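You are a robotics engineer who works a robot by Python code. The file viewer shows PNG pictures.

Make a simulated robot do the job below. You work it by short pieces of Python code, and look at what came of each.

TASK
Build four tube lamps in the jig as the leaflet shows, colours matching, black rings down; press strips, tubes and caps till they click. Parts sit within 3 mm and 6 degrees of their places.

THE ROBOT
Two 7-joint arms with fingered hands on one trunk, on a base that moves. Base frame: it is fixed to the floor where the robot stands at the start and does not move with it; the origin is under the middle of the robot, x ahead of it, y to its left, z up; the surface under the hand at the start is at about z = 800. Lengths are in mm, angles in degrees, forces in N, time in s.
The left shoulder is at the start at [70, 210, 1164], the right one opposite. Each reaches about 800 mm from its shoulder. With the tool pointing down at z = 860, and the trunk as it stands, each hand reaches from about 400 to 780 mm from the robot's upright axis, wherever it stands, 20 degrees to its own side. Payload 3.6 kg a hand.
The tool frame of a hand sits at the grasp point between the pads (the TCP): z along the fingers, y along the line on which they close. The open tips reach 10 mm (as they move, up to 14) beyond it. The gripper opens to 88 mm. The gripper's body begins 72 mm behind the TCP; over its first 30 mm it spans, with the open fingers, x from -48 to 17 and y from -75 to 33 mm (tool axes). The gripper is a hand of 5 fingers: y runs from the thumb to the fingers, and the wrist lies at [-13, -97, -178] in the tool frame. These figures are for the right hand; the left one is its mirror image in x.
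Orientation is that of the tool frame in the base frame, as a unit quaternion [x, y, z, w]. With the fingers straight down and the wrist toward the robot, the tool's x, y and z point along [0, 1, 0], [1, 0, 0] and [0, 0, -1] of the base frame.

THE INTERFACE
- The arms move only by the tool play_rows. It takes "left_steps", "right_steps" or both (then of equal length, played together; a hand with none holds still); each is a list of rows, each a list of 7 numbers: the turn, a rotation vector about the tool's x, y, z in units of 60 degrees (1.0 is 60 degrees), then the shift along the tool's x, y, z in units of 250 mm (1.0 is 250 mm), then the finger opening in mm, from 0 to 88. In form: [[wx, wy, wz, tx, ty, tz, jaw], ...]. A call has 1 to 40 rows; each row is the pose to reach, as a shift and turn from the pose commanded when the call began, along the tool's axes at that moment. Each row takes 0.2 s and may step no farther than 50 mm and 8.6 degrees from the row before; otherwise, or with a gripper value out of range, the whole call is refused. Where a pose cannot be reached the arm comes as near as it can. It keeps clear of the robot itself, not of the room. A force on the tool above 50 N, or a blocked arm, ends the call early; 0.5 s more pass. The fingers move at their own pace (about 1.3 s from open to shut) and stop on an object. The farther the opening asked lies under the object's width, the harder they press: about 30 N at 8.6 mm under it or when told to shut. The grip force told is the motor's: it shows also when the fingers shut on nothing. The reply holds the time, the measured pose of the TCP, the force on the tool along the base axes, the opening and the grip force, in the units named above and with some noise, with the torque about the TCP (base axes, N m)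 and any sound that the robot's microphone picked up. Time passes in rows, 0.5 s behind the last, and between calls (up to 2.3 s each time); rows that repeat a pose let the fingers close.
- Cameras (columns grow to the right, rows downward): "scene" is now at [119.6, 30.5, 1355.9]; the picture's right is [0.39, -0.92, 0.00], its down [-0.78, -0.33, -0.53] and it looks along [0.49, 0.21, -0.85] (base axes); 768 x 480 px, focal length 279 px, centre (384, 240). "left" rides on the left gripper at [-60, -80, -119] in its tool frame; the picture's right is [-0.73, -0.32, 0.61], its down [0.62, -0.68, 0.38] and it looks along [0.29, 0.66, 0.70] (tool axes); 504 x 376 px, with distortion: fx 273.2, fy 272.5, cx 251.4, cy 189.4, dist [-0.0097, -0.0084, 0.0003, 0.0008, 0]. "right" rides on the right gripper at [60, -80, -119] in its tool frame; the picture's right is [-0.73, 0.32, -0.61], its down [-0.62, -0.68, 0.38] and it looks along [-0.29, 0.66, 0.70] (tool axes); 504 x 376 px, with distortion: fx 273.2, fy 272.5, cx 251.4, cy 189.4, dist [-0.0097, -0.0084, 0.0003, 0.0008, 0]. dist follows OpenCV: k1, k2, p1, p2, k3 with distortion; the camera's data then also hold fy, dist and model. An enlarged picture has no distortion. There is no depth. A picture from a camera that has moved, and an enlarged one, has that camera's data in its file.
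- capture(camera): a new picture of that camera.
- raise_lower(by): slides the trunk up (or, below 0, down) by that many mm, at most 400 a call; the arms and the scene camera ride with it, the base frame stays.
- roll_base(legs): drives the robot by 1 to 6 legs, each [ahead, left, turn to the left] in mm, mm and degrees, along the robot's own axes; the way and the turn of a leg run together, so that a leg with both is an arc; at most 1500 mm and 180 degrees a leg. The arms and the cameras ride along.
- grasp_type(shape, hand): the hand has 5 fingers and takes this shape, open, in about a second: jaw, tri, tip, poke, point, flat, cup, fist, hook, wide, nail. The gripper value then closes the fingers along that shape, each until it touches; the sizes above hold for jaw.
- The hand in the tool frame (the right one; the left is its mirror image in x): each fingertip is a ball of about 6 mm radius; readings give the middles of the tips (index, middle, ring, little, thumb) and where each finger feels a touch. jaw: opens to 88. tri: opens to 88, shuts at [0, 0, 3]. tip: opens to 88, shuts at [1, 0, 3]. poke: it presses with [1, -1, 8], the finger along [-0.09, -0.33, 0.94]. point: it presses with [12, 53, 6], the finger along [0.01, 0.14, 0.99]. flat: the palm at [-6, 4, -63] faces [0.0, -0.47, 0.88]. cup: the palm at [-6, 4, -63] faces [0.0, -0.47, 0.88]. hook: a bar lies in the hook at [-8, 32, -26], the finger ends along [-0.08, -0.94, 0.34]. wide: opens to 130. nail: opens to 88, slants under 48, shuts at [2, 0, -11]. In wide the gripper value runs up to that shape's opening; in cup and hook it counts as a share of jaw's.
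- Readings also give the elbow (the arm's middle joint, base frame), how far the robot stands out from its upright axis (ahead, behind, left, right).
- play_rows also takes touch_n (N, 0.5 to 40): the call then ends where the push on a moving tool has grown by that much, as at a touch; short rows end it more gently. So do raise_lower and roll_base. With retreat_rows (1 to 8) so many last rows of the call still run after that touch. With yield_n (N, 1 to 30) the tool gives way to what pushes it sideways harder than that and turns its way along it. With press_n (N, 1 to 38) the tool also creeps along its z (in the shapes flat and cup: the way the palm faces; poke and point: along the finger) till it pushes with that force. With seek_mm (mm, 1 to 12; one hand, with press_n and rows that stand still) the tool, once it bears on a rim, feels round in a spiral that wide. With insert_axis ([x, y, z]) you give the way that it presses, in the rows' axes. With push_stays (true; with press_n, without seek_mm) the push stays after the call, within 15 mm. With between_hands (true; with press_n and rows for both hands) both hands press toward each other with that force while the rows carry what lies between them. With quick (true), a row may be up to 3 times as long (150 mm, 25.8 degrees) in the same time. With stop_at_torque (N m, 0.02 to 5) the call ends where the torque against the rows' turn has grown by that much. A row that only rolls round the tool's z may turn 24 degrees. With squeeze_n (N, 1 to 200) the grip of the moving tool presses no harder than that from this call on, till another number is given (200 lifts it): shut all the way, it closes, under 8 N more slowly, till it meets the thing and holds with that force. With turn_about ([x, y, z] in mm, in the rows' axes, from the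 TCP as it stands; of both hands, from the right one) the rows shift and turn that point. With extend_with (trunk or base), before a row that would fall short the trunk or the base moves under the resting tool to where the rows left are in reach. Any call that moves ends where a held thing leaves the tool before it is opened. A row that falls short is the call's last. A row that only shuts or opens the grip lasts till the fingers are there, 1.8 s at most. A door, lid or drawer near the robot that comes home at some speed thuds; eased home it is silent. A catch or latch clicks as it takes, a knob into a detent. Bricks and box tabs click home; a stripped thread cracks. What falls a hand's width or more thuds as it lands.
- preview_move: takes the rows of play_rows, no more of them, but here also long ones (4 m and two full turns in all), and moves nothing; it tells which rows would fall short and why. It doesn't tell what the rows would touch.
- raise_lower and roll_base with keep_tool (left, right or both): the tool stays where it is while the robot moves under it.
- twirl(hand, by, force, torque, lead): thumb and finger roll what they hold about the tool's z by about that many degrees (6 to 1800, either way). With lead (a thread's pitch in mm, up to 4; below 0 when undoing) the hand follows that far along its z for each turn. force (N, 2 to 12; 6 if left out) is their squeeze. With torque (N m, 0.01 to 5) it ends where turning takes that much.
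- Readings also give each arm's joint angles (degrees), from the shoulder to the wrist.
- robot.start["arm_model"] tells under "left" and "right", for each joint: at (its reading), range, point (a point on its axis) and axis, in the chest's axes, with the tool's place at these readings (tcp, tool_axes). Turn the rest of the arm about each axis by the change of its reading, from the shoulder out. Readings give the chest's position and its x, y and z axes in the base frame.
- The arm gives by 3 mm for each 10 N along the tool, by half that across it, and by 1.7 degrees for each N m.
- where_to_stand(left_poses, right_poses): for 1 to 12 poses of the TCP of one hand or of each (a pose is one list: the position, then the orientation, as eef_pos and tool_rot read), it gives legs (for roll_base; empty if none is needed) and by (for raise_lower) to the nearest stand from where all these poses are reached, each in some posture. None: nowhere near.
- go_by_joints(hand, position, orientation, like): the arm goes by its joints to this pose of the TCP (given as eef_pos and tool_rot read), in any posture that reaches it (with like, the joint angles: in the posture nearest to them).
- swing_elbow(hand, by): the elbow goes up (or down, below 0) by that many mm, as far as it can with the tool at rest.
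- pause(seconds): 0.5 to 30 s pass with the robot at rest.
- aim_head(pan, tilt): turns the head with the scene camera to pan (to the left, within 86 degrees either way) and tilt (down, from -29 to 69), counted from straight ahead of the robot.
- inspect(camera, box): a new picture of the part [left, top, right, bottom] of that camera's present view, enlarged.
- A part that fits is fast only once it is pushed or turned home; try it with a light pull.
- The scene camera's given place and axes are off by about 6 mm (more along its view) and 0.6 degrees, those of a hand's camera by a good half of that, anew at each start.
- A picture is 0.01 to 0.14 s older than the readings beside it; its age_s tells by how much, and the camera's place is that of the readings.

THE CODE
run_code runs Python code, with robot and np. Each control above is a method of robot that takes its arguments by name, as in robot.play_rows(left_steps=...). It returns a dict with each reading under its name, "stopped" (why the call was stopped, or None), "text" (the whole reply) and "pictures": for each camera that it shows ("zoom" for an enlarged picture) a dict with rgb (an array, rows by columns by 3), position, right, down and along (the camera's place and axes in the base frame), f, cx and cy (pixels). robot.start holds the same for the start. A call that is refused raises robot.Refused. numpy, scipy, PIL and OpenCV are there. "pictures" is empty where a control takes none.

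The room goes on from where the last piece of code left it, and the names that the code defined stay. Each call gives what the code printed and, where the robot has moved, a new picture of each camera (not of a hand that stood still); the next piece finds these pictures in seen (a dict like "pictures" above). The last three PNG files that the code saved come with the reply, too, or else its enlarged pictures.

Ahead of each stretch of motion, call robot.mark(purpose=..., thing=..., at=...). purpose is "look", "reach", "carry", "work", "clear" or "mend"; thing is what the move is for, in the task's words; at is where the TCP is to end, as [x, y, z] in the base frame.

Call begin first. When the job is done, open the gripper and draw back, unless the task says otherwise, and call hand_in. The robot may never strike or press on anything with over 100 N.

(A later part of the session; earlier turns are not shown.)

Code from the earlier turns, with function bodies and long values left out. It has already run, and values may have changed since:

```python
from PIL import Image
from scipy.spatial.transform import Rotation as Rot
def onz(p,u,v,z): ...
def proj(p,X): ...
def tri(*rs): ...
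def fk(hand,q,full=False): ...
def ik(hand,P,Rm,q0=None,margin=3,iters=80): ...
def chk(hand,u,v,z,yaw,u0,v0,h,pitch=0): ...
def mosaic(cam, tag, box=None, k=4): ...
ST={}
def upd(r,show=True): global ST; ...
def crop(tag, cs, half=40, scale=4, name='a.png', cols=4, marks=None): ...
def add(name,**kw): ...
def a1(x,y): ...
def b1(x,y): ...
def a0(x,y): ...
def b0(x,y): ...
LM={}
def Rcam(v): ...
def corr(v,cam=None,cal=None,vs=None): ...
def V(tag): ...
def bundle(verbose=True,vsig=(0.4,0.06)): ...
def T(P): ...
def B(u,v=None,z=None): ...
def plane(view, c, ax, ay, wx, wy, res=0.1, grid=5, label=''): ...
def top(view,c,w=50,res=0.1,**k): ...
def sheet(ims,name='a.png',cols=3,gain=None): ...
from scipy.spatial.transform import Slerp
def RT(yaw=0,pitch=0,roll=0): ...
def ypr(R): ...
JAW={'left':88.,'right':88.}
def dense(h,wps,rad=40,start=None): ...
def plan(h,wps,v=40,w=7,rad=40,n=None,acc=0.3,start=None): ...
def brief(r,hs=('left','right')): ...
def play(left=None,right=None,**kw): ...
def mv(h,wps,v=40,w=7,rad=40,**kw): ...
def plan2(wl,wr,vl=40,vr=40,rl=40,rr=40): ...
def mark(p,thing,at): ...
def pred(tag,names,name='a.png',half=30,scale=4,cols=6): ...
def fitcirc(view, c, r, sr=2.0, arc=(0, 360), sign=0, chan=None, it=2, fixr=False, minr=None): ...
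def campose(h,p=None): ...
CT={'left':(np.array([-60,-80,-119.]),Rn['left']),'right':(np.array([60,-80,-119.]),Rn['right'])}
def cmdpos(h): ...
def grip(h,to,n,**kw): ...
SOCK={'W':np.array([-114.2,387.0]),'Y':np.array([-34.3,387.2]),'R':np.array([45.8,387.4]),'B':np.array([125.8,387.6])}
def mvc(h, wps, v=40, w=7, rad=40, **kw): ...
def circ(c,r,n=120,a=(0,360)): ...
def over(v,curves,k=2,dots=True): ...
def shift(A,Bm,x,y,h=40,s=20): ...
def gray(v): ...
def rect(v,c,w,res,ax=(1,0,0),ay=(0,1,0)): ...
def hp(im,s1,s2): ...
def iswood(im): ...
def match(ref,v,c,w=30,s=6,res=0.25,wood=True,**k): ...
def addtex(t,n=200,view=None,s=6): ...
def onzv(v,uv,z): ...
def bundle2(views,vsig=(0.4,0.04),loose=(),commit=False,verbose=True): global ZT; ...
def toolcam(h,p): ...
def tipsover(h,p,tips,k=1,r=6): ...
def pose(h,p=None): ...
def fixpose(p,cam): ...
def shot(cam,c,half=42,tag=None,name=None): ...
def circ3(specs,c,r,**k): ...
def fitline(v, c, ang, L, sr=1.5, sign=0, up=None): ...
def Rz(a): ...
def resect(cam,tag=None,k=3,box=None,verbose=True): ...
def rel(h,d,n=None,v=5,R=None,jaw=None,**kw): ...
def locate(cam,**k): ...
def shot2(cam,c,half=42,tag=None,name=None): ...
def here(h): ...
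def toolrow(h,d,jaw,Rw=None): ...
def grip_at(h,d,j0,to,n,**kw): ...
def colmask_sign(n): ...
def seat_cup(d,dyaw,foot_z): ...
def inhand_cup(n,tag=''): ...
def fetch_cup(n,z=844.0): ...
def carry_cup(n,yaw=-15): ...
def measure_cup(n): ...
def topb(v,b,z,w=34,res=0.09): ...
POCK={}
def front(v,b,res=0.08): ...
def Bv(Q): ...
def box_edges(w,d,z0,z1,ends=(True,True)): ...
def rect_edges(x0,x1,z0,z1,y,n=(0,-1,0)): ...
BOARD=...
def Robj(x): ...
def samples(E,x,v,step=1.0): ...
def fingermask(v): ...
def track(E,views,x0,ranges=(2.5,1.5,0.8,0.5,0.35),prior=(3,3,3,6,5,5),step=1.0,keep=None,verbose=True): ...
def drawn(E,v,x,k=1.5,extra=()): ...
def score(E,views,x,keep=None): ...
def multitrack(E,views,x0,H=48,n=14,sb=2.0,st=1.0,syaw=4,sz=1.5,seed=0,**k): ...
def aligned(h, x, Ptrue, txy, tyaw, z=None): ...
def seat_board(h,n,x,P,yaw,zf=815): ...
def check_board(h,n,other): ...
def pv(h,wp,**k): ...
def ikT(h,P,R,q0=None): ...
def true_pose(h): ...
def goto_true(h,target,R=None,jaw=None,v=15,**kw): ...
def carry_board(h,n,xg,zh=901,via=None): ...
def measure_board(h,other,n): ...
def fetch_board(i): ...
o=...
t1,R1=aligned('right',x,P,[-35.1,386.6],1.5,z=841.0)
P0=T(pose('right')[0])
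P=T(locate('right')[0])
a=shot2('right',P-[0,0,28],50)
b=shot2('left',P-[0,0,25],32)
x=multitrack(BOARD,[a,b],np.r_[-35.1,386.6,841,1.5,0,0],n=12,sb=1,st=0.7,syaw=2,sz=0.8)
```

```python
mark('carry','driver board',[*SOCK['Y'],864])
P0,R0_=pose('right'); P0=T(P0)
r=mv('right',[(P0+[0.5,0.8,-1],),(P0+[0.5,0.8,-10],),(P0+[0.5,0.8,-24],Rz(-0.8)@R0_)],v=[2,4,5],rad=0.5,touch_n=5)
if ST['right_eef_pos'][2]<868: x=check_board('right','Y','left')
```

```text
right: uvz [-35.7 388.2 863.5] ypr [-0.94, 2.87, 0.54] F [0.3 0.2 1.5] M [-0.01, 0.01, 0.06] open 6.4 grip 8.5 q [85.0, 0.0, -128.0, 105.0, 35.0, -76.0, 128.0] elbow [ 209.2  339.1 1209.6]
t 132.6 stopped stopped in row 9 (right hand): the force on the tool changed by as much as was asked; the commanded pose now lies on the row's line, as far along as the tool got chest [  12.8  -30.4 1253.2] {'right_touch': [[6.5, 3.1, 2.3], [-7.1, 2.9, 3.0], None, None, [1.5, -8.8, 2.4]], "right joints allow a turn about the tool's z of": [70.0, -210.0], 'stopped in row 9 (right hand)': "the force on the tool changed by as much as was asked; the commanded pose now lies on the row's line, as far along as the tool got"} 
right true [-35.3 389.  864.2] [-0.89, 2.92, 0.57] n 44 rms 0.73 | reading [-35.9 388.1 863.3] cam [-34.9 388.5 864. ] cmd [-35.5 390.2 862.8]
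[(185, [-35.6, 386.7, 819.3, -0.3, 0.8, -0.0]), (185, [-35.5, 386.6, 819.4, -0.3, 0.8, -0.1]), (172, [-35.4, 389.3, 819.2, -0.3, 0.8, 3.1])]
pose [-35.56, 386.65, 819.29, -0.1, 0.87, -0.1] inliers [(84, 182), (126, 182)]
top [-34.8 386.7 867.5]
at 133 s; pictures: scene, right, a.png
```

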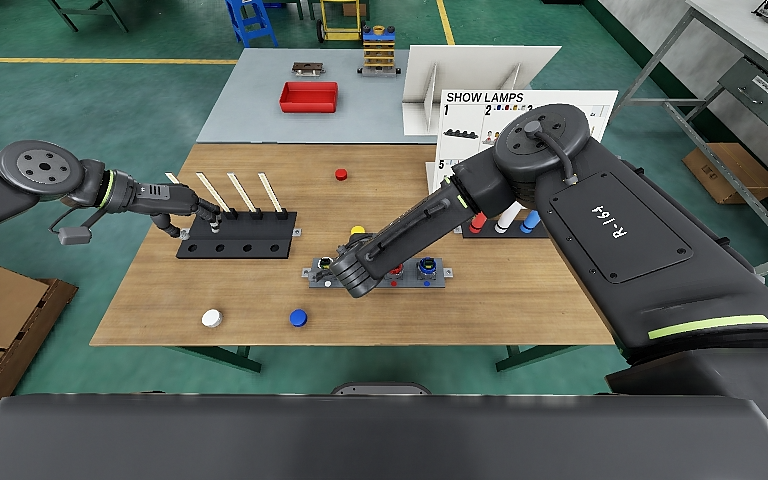

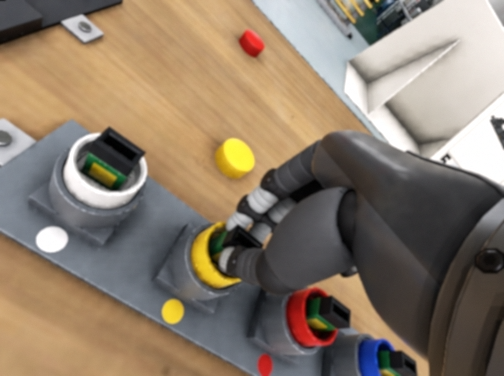

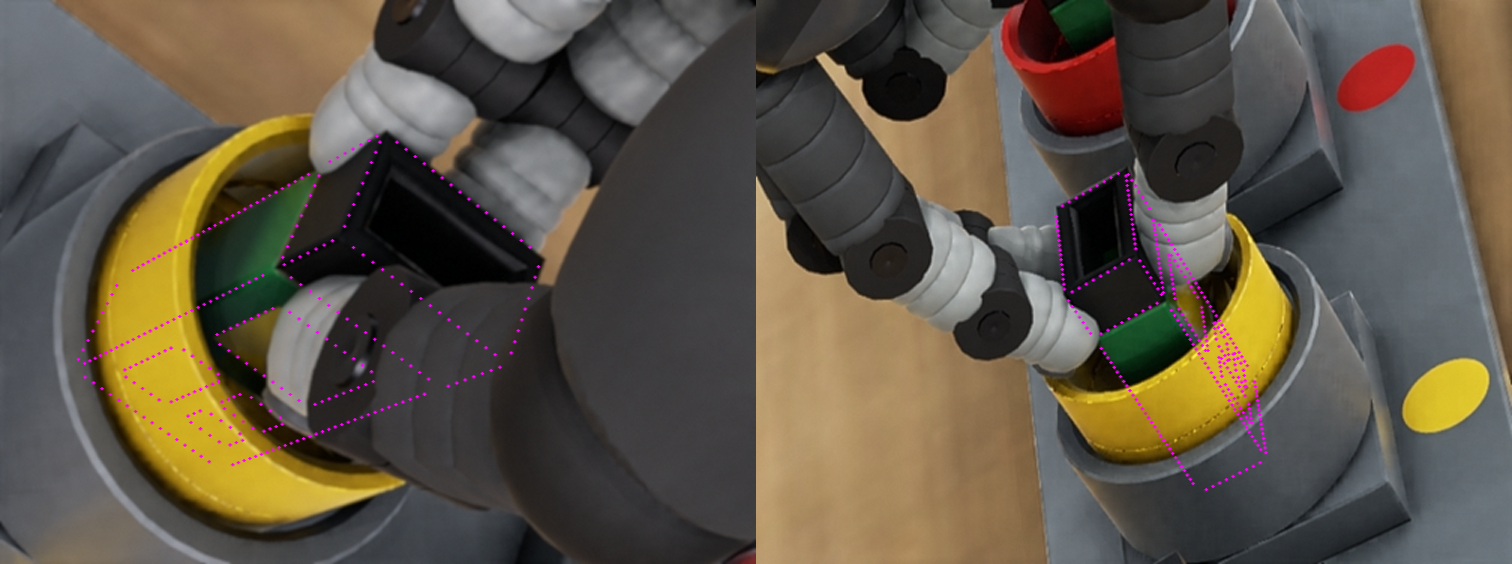

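```python
# strip model: origin at the top end's middle, z up
def strip_model(L=170,w=14,t=5,leds=17,z0=None):
    E=box_edges(w,t,-L if z0 is None else z0,0)
    for i in range(leds):
        z=-7.7-9.625*i
        if z-2.2>(-L if z0 is None else z0): E+=rect_edges(-2.85,2.85,z-2.2,z+2.2,-t/2)
    return E
l4=T(LM['led4']); STR={}
E=strip_model(z0=-135)
for i,(u,ts) in enumerate(((-469.5,('s0','s1','l1')),(-399.5,('s0','s1','l1')),(-329.5,('s0','s1','l1')),(-259.5,('s0','s1','l1','l2','l0')))):
    x=track(E,[V(t) for t in ts],[u,l4[1]+2.5,l4[2]+7.7,0,0,0],ranges=(1.5,0.8,0.5,0.35),step=2,prior=(3,3,3,3,2,2)); STR[i+1]=x
v=V('l2'); im=drawn(E,v,STR[4],k=1)[:700,:700]
ims=[im,plane('l2',STR[4][:3],[1,0,0],[0,1,0],24,24,0.05),plane('l0',STR[4][:3],[1,0,0],[0,1,0],24,24,0.05)]
sheet(ims,cols=3,gain=0.7)
TUBE={}
for n,u in (('R',271),('W',341),('B',411),('Y',481)):
    o=circ3([(t,{}) for t in ('s0','s1','s2')]+([('r0',{})] if n in 'WB' else []),[u,515.5,1002.5],14.4,sr=2.5,it=3,arc=(0,180)); print(n,o); TUBE[n]=o[0]
for h,z in ((0,0),(1,-140)):
  for i,n in ((4,'B'),(1,'W')):
    print('trunk',-z,end=' '); pv('left',[([*STR[i][:2],1010+z],RT(0)),([*STR[i][:2],962+z],),([*STR[i][:2],1050+z],),([*SOCK[n],1050+z],),([*SOCK[n],1012+z],)])
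```

```text
pose [-469.14, 556.5, 973.78, -1.71, 0.11, 0.13] inliers [(285, 332), (296, 332), (264, 332)]
pose [-399.27, 556.49, 973.76, -2.2, 0.04, 0.1] inliers [(294, 332), (301, 332), (282, 330)]
pose [-329.29, 556.35, 973.84, -2.55, 0.1, 0.17] inliers [(298, 332), (294, 332), (178, 263)]
pose [-259.25, 556.15, 974.25, -2.46, 0.07, 0.16] inliers [(297, 332), (293, 332), (230, 332), (142, 263), (265, 330)]
R (array([ 269.7,  515.7, 1001.9]), [0.0, 0.0, 0.0], [([269.3, 515.0], 14.85, 0.06, 0.93), ([269.2, 514.9], 14.88, 0.07, 0.93), ([269.4, 515.1], 14.91, 0.05, 0.93)])
W (array([ 342. ,  516.5, 1000.2]), [0.0, 0.1, 0.0, 0.1], [([339.8, 513.8], 14.19, 0.13, 0.57), ([339.9, 513.8], 14.2, 0.11, 0.53), ([340.3, 514.2], 14.2, 0.15, 0.6), ([339.0, 516.1], 15.13, 0.06, 0.75)])
B (array([ 410.6,  516.9, 1001.6]), [0.1, 0.2, 0.7, 0.5], [([409.7, 515.9], 13.78, 0.11, 0.7), ([409.7, 516.1], 13.64, 0.16, 0.67), ([409.0, 515.1], 14.91, 0.07, 0.92), ([410.1, 517.1], 13.77, 0.2, 0.63)])
Y (array([ 479.9,  516. , 1001.7]), [0.1, 0.1, 0.1], [([478.8, 515.1], 15.01, 0.1, 0.73), ([478.8, 514.8], 15.15, 0.1, 0.77), ([479.0, 515.2], 15.1, 0.07, 0.83)])
trunk 0 20 left hand would fall short: row 17, 18, 19, 20 (row 17: the arm would meet the other arm; short by 18.0 mm and 0.0 degrees; the last pose is in reach with the trunk moved by -250.0 mm; with extend_with the robot looks for a place from which the rows are in reach)
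trunk 0 20 every row is in reach
trunk 140 20 left hand would fall short: row 16, 17, 18, 19, 20 (row 16: the arm would meet the other arm; short by 10.0 mm and 0.0 degrees; the last pose is in reach with the trunk moved by 100.0 mm; with extend_with the robot looks for a place from which the rows are in reach)
trunk 140 20 left hand would fall short: row 19, 20 (row 19: the arm would meet the other arm; short by 22.0 mm and 0.0 degrees; the last pose is in reach with the trunk moved by -100.0 mm; with extend_with the robot looks for a place from which the rows are in reach)
at 133 s; pictures: scene
```

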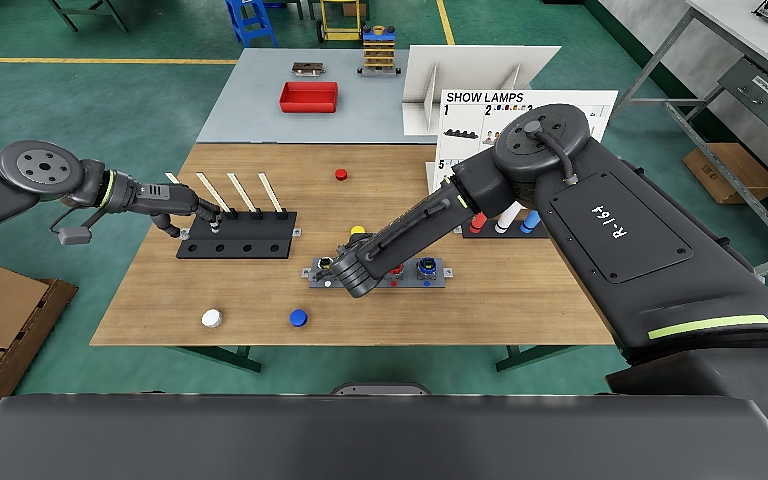

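View /workdir/runs/start0/a.png

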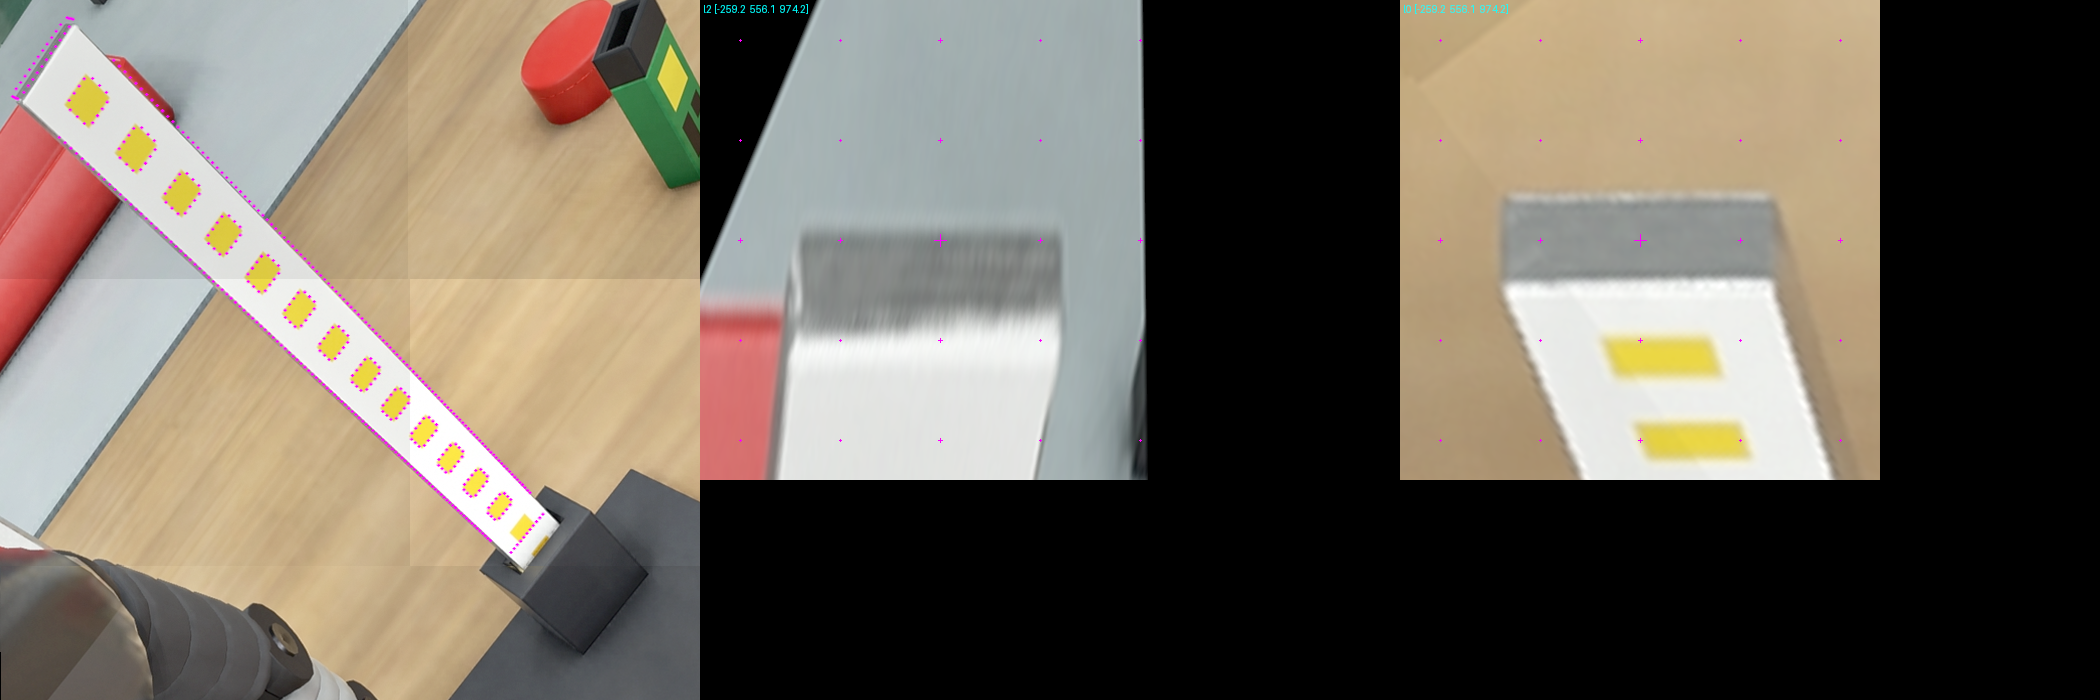

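```python
def ikpath(h,poses,dz=0,q0=None):
    Rch=np.array(ST['chest axes']).T; q=np.array(q0 if q0 is not None else ST[h+'_joint angles'],float); c=np.array(ST['chest position'])+[0,0,dz]
    P0,R0=fk(h,q)
    for P,R in poses:
        P1=Rch.T@(B(P)-c); R1=Rch.T@R; sl=Slerp([0,1],Rot.from_matrix([R0,R1]))
        for t in np.linspace(0,1,12)[1:]: q,e,pts=ik(h,P0+(P1-P0)*t,sl(t).as_matrix(),q,iters=40)
        P0,R0=P1,R1; print('  ',np.round(P),np.round(ypr(R)),q.round(0),'err',round(e,1),'elbow',T(c+Rch@pts[3]).round(0))
    return q
for dz in (0,70,140):
    print('dz',dz)
    ikpath('left',[([*STR[4][:2],962],RT(0)),([*SOCK['B'],1050],RT(0)),([*SOCK['B'],1012],RT(0)),([*STR[1][:2],962],RT(0)),([*SOCK['W'],1050],RT(0)),([*SOCK['W'],1012],RT(0))],dz)
    ikpath('right',[([*TUBE['W'][:2],992],RT(30)),([*SOCK['W'],1215],RT(45)),([*SOCK['W'],1015],RT(45)),([*TUBE['Y'][:2],992],RT(20)),([*SOCK['B'],1215],RT(45)),([*SOCK['B'],1015],RT(45))],dz)
```

```text
dz 0
   [-259.  556.  962.] [ 0. -0.  0.] [  97.   54. -121.   96.   55.  -42.   65.] err 0.0 elbow [-426.  243. 1263.]
   [ 125.  386. 1050.] [ 0. -0.  0.] [ 110.   -3. -110.  108.   67.  -78.  117.] err 0.0 elbow [-152.  329. 1347.]
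   [ 125.  386. 1012.] [ 0. -0.  0.] [ 106.   -4. -114.  107.   63.  -76.  120.] err 0.0 elbow [-143.  334. 1325.]
   [-469.  557.  962.] [ 0. -0.  0.] [ 104.   63. -137.   71.  108.  -24.    1.] err 0.1 elbow [-457.  200. 1272.]
   [-115.  387. 1050.] [ 0. -0.  0.] [ 119.   44. -127.  140.   52.  -70.  105.] err 0.0 elbow [-391.  256. 1351.]
   [-115.  387. 1012.] [ 0. -0.  0.] [ 112.   43. -129.  138.   43.  -69.  109.] err 0.0 elbow [-384.  270. 1328.]
   [342. 516. 992.] [30. -0.  0.] [ 114.   61. -139.   95.  107.  -26.   -9.] err 0.0 elbow [ 487.  191. 1301.]
   [-115.  387. 1215.] [45. -0.  0.] [ 136.    7. -111.  103.  104.  -43.   52.] err 0.0 elbow [ 236.  255. 1469.]
   [-115.  387. 1015.] [45. -0.  0.] [ 119.   -4. -128.  108.   57.  -33.   92.] err 0.0 elbow [ 184.  312. 1384.]
   [480. 516. 992.] [20. -0.  0.] [ 110.   70. -134.   78.  122.  -33.  -31.] err 0.2 elbow [ 508.  157. 1277.]
   [ 125.  386. 1215.] [45. -0.  0.] [ 145.   50. -125.  126.  109.  -47.   23.] err 0.0 elbow [ 448.  169. 1420.]
   [ 125.  386. 1015.] [45. -0.  0.] [ 118.   48. -136.  132.   53.  -32.   57.] err 0.0 elbow [ 440.  239. 1340.]
dz 70
   [-259.  556.  962.] [ 0. -0.  0.] [  85.   51. -117.   90.   45.  -37.   70.] err 0.0 elbow [-414.  253. 1291.]
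   [ 125.  386. 1050.] [ 0. -0.  0.] [ 100.   -4. -115.  106.   57.  -78.  120.] err 0.0 elbow [-143.  340. 1362.]
   [ 125.  386. 1012.] [ 0. -0.  0.] [  95.   -6. -119.  103.   53.  -76.  122.] err 0.0 elbow [-135.  341. 1337.]
   [-469.  557.  962.] [ 0. -0.  0.] [  88.   59. -128.   63.  114.  -18.   -5.] err 0.1 elbow [-446.  217. 1299.]
   [-115.  387. 1050.] [ 0. -0.  0.] [  99.   46. -122.  136.   36.  -74.  106.] err 0.0 elbow [-395.  272. 1345.]
   [-115.  387. 1012.] [ 0. -0.  0.] [  94.   44. -125.  133.   30.  -72.  108.] err 0.0 elbow [-388.  279. 1322.]
   [342. 516. 992.] [30. -0.  0.] [ 102.   58. -137.   89.  107.  -17.  -12.] err 0.0 elbow [ 477.  212. 1339.]
   [-115.  387. 1215.] [45. -0.  0.] [ 123.    7. -108.  108.   83.  -47.   64.] err 0.0 elbow [ 240.  299. 1483.]
   [-115.  387. 1015.] [45. -0.  0.] [  99.    0. -123.  104.   45.  -43.   87.] err 0.0 elbow [ 206.  341. 1355.]
   [480. 516. 992.] [20. -0.  0.] [  92.   67. -124.   72.  128.  -27.  -39.] err 0.0 elbow [ 501.  174. 1312.]
   [ 125.  386. 1215.] [45. -0.  0.] [ 135.   52. -126.  131.   91.  -42.   33.] err 0.0 elbow [ 454.  192. 1458.]
   [ 125.  386. 1015.] [45. -0.  0.] [ 100.   48. -130.  127.   38.  -34.   61.] err 0.0 elbow [ 442.  254. 1344.]
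dz 140
   [-259.  556.  962.] [ 0. -0.  0.] [  71.   46. -110.   80.   37.  -33.   72.] err 0.0 elbow [-397.  257. 1310.]
   [ 125.  386. 1050.] [ 0. -0.  0.] [  88.   -5. -119.  100.   46.  -78.  121.] err 0.0 elbow [-139.  341. 1367.]
   [ 125.  386. 1012.] [ 0. -0.  0.] [  83.   -7. -122.   95.   43.  -75.  122.] err 0.0 elbow [-133.  336. 1343.]
   [-469.  557.  962.] [ 0. -0.  0.] [  81.   47. -144.   49.    4.   12.  120.] err 0.0 elbow [-407.  255. 1336.]
   [-115.  387. 1050.] [ 0. -0.  0.] [  93.   40. -131.  130.   25.  -69.  115.] err 0.0 elbow [-372.  291. 1389.]
   [-115.  387. 1012.] [ 0. -0.  0.] [  88.   38. -133.  125.   20.  -68.  117.] err 0.0 elbow [-363.  296. 1363.]
   [342. 516. 992.] [30. -0.  0.] [  84.   56. -125.   81.  108.  -14.  -18.] err 0.0 elbow [ 468.  223. 1356.]
   [-115.  387. 1215.] [45. -0.  0.] [ 104.    9. -103.  110.   65.  -57.   67.] err 0.0 elbow [ 248.  335. 1460.]
   [-115.  387. 1015.] [45. -0.  0.] [  80.    4. -117.   97.   35.  -48.   77.] err 0.0 elbow [ 223.  336. 1327.]
   [480. 516. 992.] [20. -0.  0.] [  70.   63. -105.   62.  131.  -25.  -48.] err 0.0 elbow [ 486.  186. 1328.]
   [ 125.  386. 1215.] [45. -0.  0.] [ 115.   55. -118.  133.   72.  -44.   41.] err 0.0 elbow [ 465.  217. 1464.]
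   [ 125.  386. 1015.] [45. -0.  0.] [  81.   49. -121.  119.   28.  -34.   58.] err 0.0 elbow [ 441.  250. 1344.]
at 133 s; pictures: none, as the robot has not moved
```

```python
def camat(h,P,R):
    p=dict(robot.start['pictures'][h]); p.pop('rgb'); p['position']=B(P)+R@CT[h][0]; p['right'],p['down'],p['along']=(R@CT[h][1]).T; return p
for P_,y,pt in (([335,380,1000],65,0),([330,390,1000],70,15),([330,390,1000],60,20),([330,390,980],70,25),([330,400,1000],55,25)):
    p=camat('right',P_,RT(y,pt)); print(P_,y,pt,'cam',T(p['position']),[[np.round(proj(p,B(*SOCK[n],z))[0]).astype(int).tolist() for z in (868,950,1030)] for n in 'WB'])
    ikpath('right',[(P_,RT(y,pt))])
```

```text
[335, 380, 1000] 65 0 cam [ 382.1  291.8 1119. ] [[[202, 4], [229, -42], [263, -99]], [[188, 108], [223, 63], [272, -2]]]
   [ 335  380 1000] [65. -0.  0.] [ 123.   84. -139.  112.  117.  -47.  -54.] err 0.2 elbow [ 529.   89. 1263.]
[330, 390, 1000] 70 15 cam [ 411.   296.7 1094.2] [[[178, 68], [203, 32], [232, -9]], [[163, 149], [199, 105], [245, 49]]]
   [ 330  390 1000] [70. 15.  0.] [ 104.   85. -125.  104.  143.  -47.  -83.] err 0.2 elbow [ 529.   88. 1250.]
[330, 390, 1000] 60 20 cam [ 400.4  280.1 1084.5] [[[126, 58], [150, 18], [179, -28]], [[126, 149], [162, 100], [208, 38]]]
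   [ 330  390 1000] [60. 20.  0.] [ 107.   90. -129.  109.  145.  -37.  -82.] err 0.2 elbow [ 533.   61. 1243.]
[330, 390, 980] 70 25 cam [ 424.9  291.6 1054. ] [[[158, 91], [184, 57], [213, 19]], [[151, 163], [191, 115], [237, 59]]]
   [330 390 980] [70. 25. -0.] [  94.   83. -123.   99.  -17.   47.   76.] err 0.0 elbow [ 528.   93. 1242.]
[330, 400, 1000] 55 25 cam [ 396.2  280.4 1074. ] [[[83, 57], [109, 13], [138, -34]], [[90, 153], [129, 98], [175, 32]]]
   [ 330  400 1000] [55. 25. -0.] [ 101.   90. -126.  109.  -24.   32.   90.] err 0.2 elbow [ 533.   57. 1241.]
at 133 s; pictures: none, as the robot has not moved
```

```python
mark('clear','driver board',[330,390,1000])
play(right=[[0,0,0,0,0,0,22.]])
r=upd(robot.grasp_type(shape='tip',hand='left'),False); print(ST['left_fingertips'],ST['left_opening']); JAW['left']=88.
g=np.array([STR[4][0]-1,STR[4][1],963.]); c=here('right')
mark('reach','LED strip',g)
wl=[([g[0],g[1]-15,1012],RT(-3),34),([g[0],g[1],1000],RT(0),30),(g,None,28)]
wr=[([c[0],c[1],912],None,30),([330,390,1000],RT(68,15),50)]
vl,vr=[40,25,14],[22,45]
n=max(len(plan('left',wl,vl,rad=[25,8])),len(plan('right',wr,vr,rad=22)))
rl=plan('left',wl,vl,rad=[25,8],n=n); rr=plan('right',wr,vr,rad=22,n=n)
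t=robot.preview_move(left_steps=rl,right_steps=rr)['text'].split('\nleft fing')[0]; print(n,t)
def strip_model(L=170,w=13.6,t=4.4,leds=17,z0=None): 
    zb=-L if z0 is None else z0
    E=box_edges(w,t,zb,0,(z0 is None,True))
    for i in range(leds):
        z=-7.7-9.625*i
        if z-2.2>zb: E+=rect_edges(-2.85,2.85,z-2.2,z+2.2,-t/2)
    return E
ER=strip_model(z0=-138)
if t.startswith('every'):
    play(rl,rr); print(ST['left_fingertips'])
    locate('left'); a=shot2('left',g-[0,0,45],75); s=shot2('scene',g-[0,0,60],35)
    x=track(ER,[a,s],np.r_[STR[4][:3],0,0,0],step=1.5,prior=(2,2,0.5,2,1,1)); print('strip-tcp',x[:3]-true_pose('left'))
    sheet([drawn(ER,a,x),drawn(ER,s,x,k=1)],cols=2)
```

```text
right: uvz [-35.9 389.3 862.6] ypr [-0.87, 2.96, 0.51] F [-0.2  0.4  0.5] M [-0.02, -0.0, -0.05] open 20.5 grip 0.2 q [85.0, 0.0, -128.0, 105.0, 35.0, -76.0, 129.0] elbow [ 209.2  337.1 1210.9]
t 134.3 stopped None chest [  12.8  -30.4 1253.3] {'left_mean force': [0.01, -0.09, 0.07], 'right_mean force': [0.24, 0.12, 0.52], "right joints allow a turn about the tool's z of": [70.0, -210.0]} 
[[-1.4, 48.2, 2.1], [8.0, -3.0, -36.7], [21.8, -5.9, -46.1], [30.1, -7.3, -52.5], [-0.6, -50.3, 0.9]] 86.6
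15 every row is in reach
left: uvz [-258.5  555.5  964.1] ypr [-0.12, 0.06, 0.11] F [-0.8 -0.1  0.6] M [0.02, -0.01, 0.03] open 26.2 grip 0.1 q [98.0, 54.0, -122.0, 97.0, 55.0, -42.0, 65.0] elbow [-425.4  243.7 1262.6]
right: uvz [ 331.1  390.5 1002.6] ypr [67.86, 15.08, -0.49] F [-0.2 -1.1  0.2] M [-0.0, 0.02, -0.02] open 49.9 grip 0.0 q [111.0, 86.0, -130.0, 106.0, 141.0, -45.0, -80.0] elbow [ 528.9   78.1 1246.8]
t 139.7 stopped None chest [  15.5  -32.1 1250.9] {"left joints allow a turn about the tool's z of": [20.0, -100.0], "right joints allow a turn about the tool's z of": [30.0, -90.0]} 
[[0.7, 18.9, 1.9], [6.7, -3.1, -40.6], [20.8, -6.2, -46.0], [30.1, -7.3, -52.5], [-0.3, -20.0, 2.8]]
left true [-258.1  556.2  963.4] [-0.17, 0.02, 0.04] n 39 rms 0.46 | reading [-258.5  554.9  964. ] cam [-258.7  557.3  964.5] cmd [-258.   556.8  962.5]
pose [-259.17, 555.89, 974.31, -0.62, 0.07, 0.11] inliers [(413, 438), (388, 438)]
strip-tcp [-1.  -0.3 10.9]
at 140 s; pictures: scene, right, left, a.png
```

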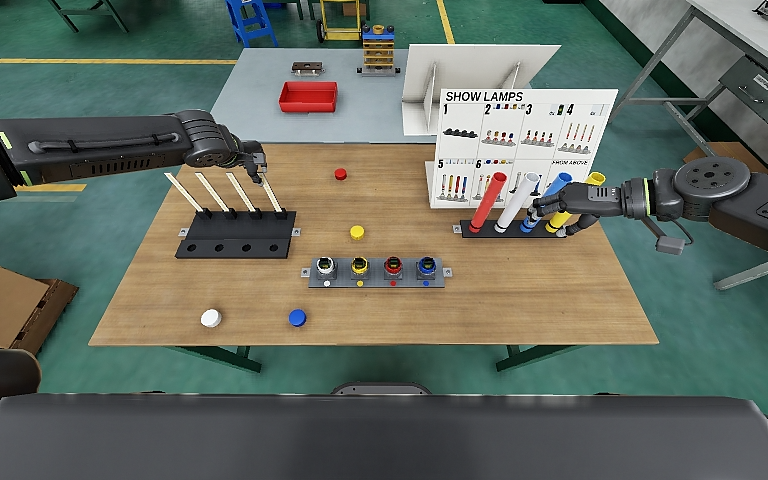

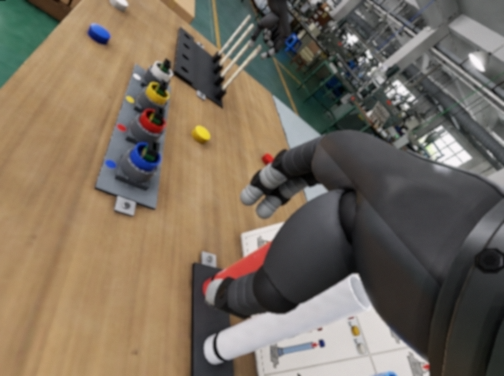

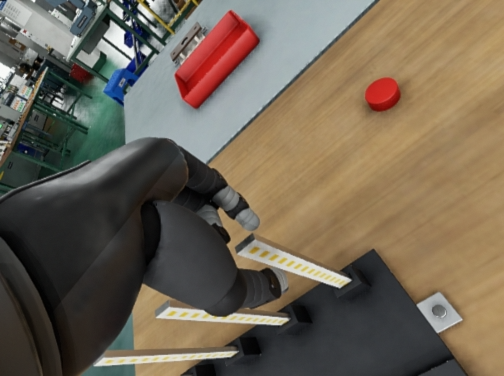

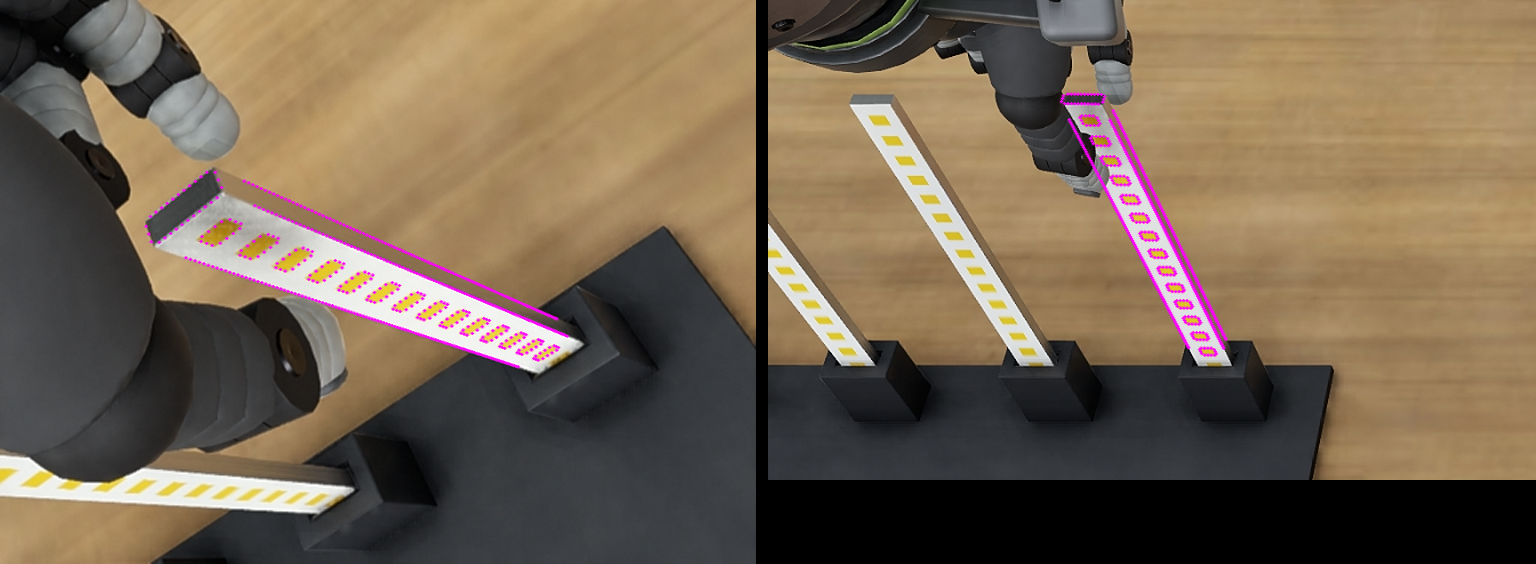

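```python
locate('right')
BTOP=box_edges(19.7,11.7,38.8,48.2,('side',True))+box_edges(19.6,11.6,30,38.8,(False,False))
BS={}; ims=[]
for n in 'WYRB':
    c=np.array([*SOCK[n],858]); s=shot2('scene',c,18); b=shot2('right',c,28)
    x=multitrack(BTOP,[s,b],np.r_[POCK[n][0][:2],819.3,0,0,0],n=5,sb=0.3,st=0.5,syaw=1,sz=0.3,prior=(0.3,0.3,1,4,2,2),step=0.7)
    BS[n]=(x[:3]+Robj(x)@[0,0,48.2],x[3]); print(n,BS[n]); ims+=[drawn(BTOP,s,x,k=0.6),drawn(BTOP,b,x,k=0.8)]
sheet(ims,'b.png',cols=4,gain=0.7)
grip_at('left',[-0.8,-0.2,0],20,0,20)
a=shot('left',g-[0,0,45],75); x=track(ER,[a],np.r_[STR[4][:3],0,0,0],step=1.5,prior=(2,2,0.5,2,1,1)); Image.fromarray(drawn(ER,a,x)).save('a.png')
```

```text
right true [ 330.9  390.7 1002. ] [67.87, 15.0, -0.31] n 128 rms 0.96 | reading [ 331.2  390.6 1002.9] cam [ 330.7  390.1 1001.8] cmd [ 330.1  390.7 1000.1]
[(133, [-114.7, 386.9, 819.2, 3.2, -0.1, 0.3]), (133, [-114.7, 386.9, 819.2, 3.2, -0.1, 0.3]), (133, [-114.6, 386.9, 819.2, 3.2, -0.2, 0.2])]
pose [-114.65, 386.98, 819.17, 3.2, -0.1, 0.35] inliers [(157, 207), (164, 207)]
W (array([-114.7,  386.7,  867.4]), np.float64(3.1979552647866814))
[(124, [-34.6, 385.9, 819.3, -1.6, -0.2, -0.7]), (124, [-34.8, 385.9, 819.3, -1.5, -0.0, -0.7]), (124, [-34.7, 385.8, 819.3, -1.5, -0.1, -0.8])]
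pose [-34.68, 385.75, 819.32, -1.61, -0.17, -0.88] inliers [(120, 166), (163, 207)]
Y (array([-34.8, 386.5, 867.5]), np.float64(-1.6104550964696869))
[(121, [46.3, 387.7, 819.4, -0.2, -0.7, 0.6]), (121, [46.2, 387.4, 819.4, -0.4, -0.6, 0.3]), (121, [46.3, 387.8, 819.4, -0.1, -0.7, 0.7])]
pose [46.22, 387.54, 819.41, -0.44, -0.64, 0.45] inliers [(133, 166), (154, 207)]
R (array([ 45.7, 387.2, 867.6]), np.float64(-0.4361697089113326))
[(128, [126.0, 386.2, 819.4, 0.2, -1.0, -0.2]), (127, [126.0, 386.1, 819.3, 0.1, -1.0, -0.3]), (127, [126.1, 386.1, 819.3, 0.2, -1.0, -0.3])]
pose [126.03, 386.12, 819.35, 0.06, -0.99, -0.29] inliers [(140, 207), (147, 207)]
B (array([125.2, 386.4, 867.5]), np.float64(0.05532586195674735))
left: uvz [-259.4  557.4  963.2] ypr [-0.09, 0.14, 0.16] F [ 0.1 -0.3 -0.2] M [0.03, -0.01, 0.01] open 1.0 grip 20.2 q [98.0, 54.0, -122.0, 97.0, 55.0, -42.0, 65.0] elbow [-427.   238.9 1263.4]
t 142.2 stopped None chest [  15.4  -32.  1250.9] {'left_touch': [[-2.2, 2.1, 2.8], None, None, None, [0.2, -2.8, 2.3]], "left joints allow a turn about the tool's z of": [20.0, -100.0]} 
tips [[-0.6, 5.0, 3.0], [7.2, -3.4, -45.5], [21.1, -6.2, -52.1], [30.6, -6.7, -55.6], [0.3, -5.7, 2.2]]
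pose [-258.21, 555.78, 979.59, -5.81, -0.83, -0.83] inliers [(332, 438)]
at 142 s; pictures: scene, left, b.png, a.png
```

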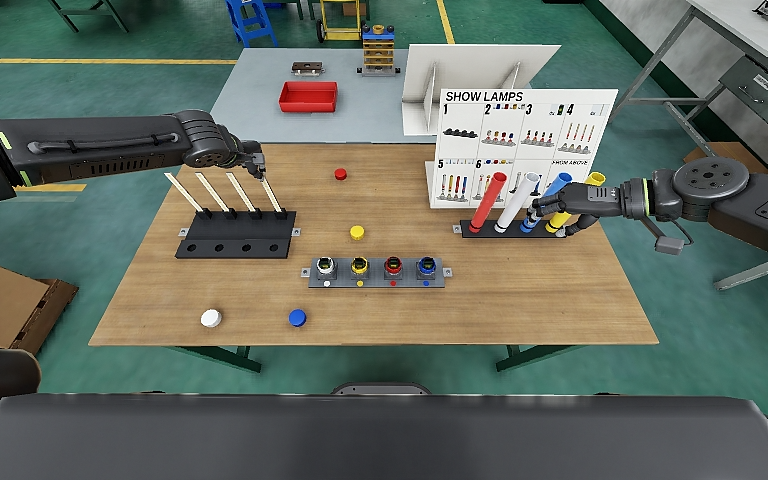

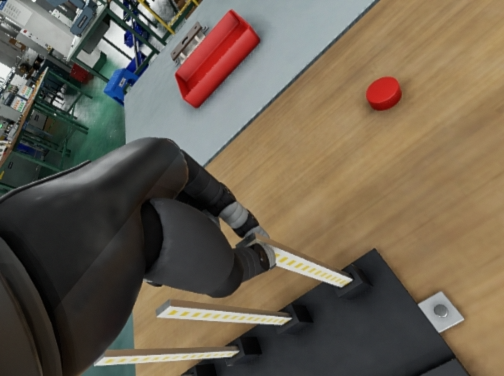

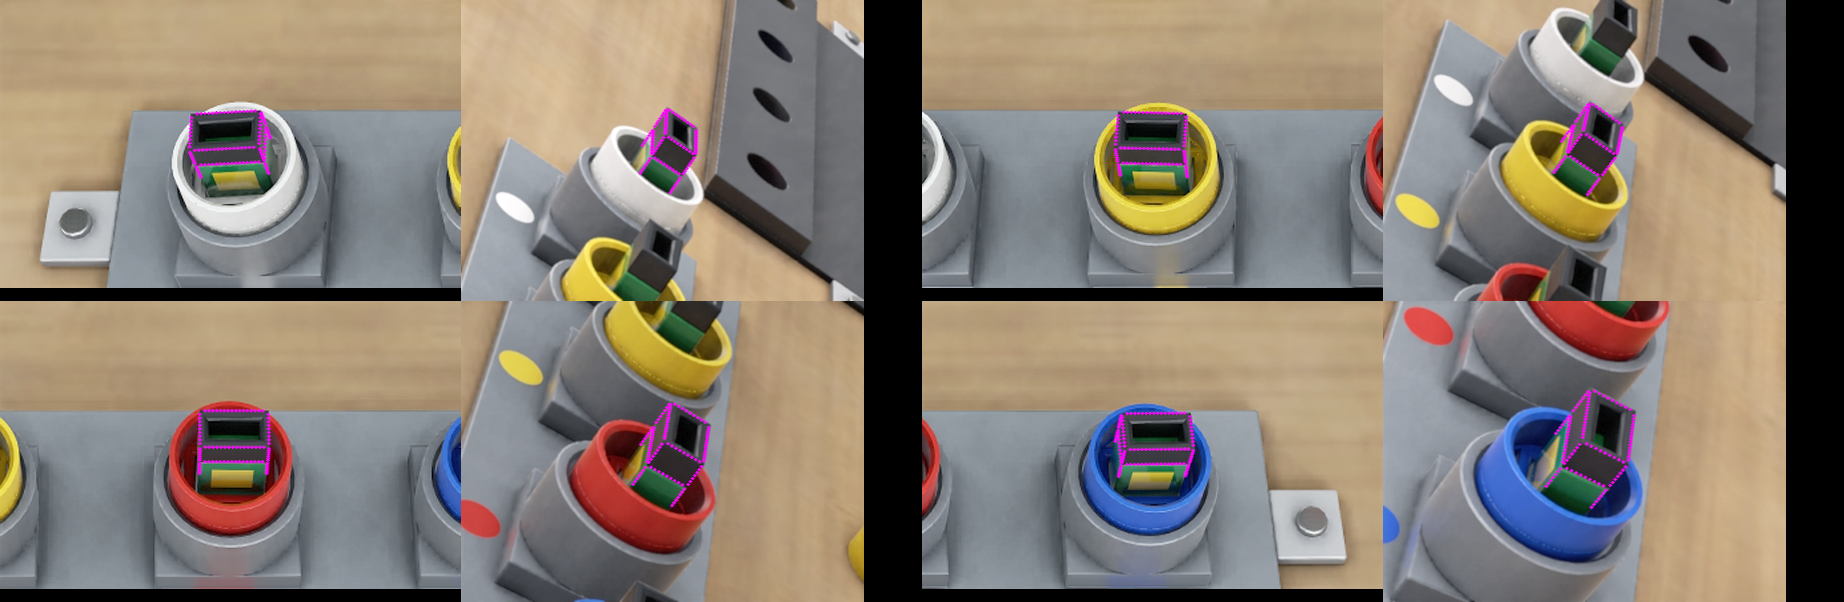

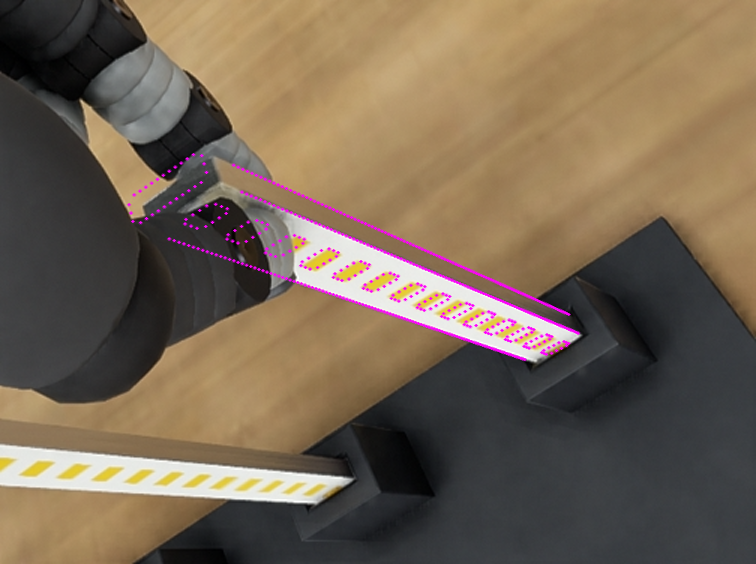

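```python
def carry_strip(n,zh=1040,yaw=0):
    mark('carry','LED strip',[*SOCK[n],1017]); c=here('left'); t=BS[n][0][:2]
    mvc('left',[([c[0],c[1],c[2]+32],),([c[0],c[1],1058],),([*t,1058],RT(yaw)),([*t,zh],)],v=[11,24,40,10],w=5,rad=[0,35,14])
carry_strip('B')
P=T(locate('left')[0]); locate('right',verbose=False)
a=shot2('left',P-[0,0,70],80); a2=shot2('left',P-[0,0,160],32); b=shot2('right',P-[0,0,80],80); b2=shot2('right',P-[0,0,160],32)
sheet([a['rgb'],a2['rgb'],b['rgb'],b2['rgb']],cols=2)
```

```text
left: uvz [-155.1  509.4 1057.9] ypr [-0.05, 0.08, 0.17] F [ 0.1 -0.2  0.2] M [-0.02, -0.06, 0.01] open 3.6 grip 20.1 q [109.0, 48.0, -116.0, 114.0, 59.0, -61.0, 78.0] elbow [-405.8  253.7 1314.1]
t 144.9 stopped stopped in row 11 (left hand): the held thing left the tool; the commanded pose is now the measured one chest [  14.9  -32.4 1250.9] {"left joints allow a turn about the tool's z of": [120.0, -90.0], 'heard': 'thud', 'stopped in row 11 (left hand)': 'the held thing left the tool; the commanded pose is now the measured one'} 
left true [-153.8  508.8 1058.2] [0.01, 0.05, 0.22] n 73 rms 0.52 | reading [-155.3  509.4 1057.9] cam [-154.8  509.5 1057.9] cmd [-155.  510. 1058.]
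at 145 s; pictures: scene, left, a.png
```

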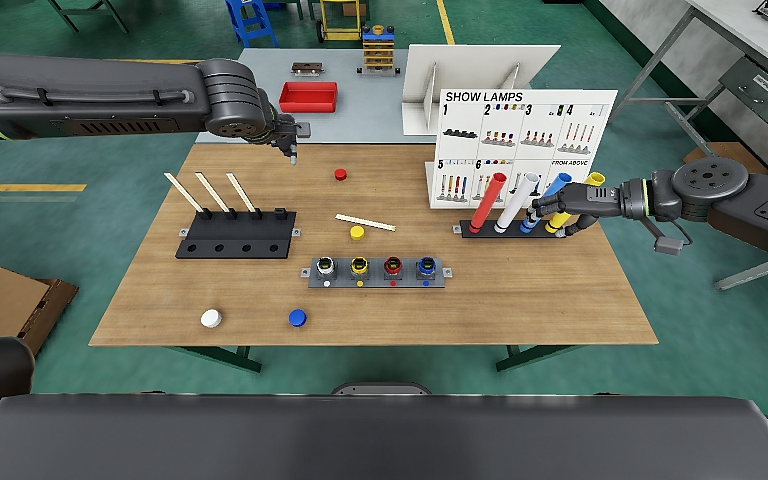

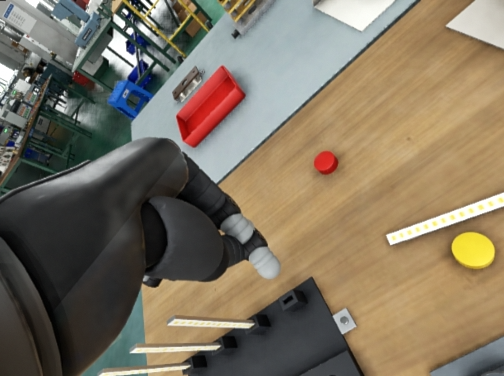

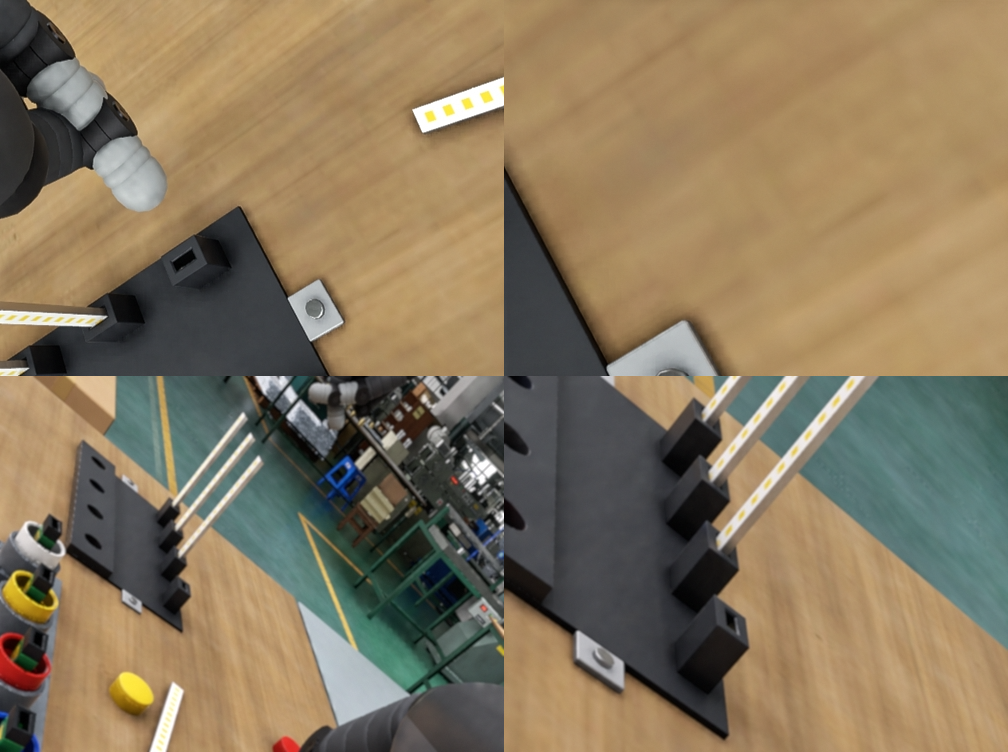

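```python
print(ST['left_fingertips'])
mosaic('scene','s4',[280,160,450,300],k=6)
v=V('s4'); Image.fromarray(v['rgb']).save('a.png')
e1=T(onz(corr(dict(seen['scene'],cam='scene')),336,216,804.4)); e2=T(onz(corr(dict(seen['scene'],cam='scene')),396,229,804.4)); print(e1,e2)
a=shot2('left',e1,40); b=shot2('right',e2,40); b1_=shot2('right',(e1+e2)/2,70)
sheet([a['rgb'],b['rgb'],b1_['rgb']],'b.png',cols=3)
```

```text
[[-5.8, -18.0, -9.2], [6.9, 0.1, -49.1], [21.3, -4.2, -55.0], [30.6, -5.0, -59.1], [2.5, 11.5, -5.7]]
[-110.8  559.5  804.4] [ 56.5 515.6 804.4]
at 145 s; pictures: a.png, b.png
```

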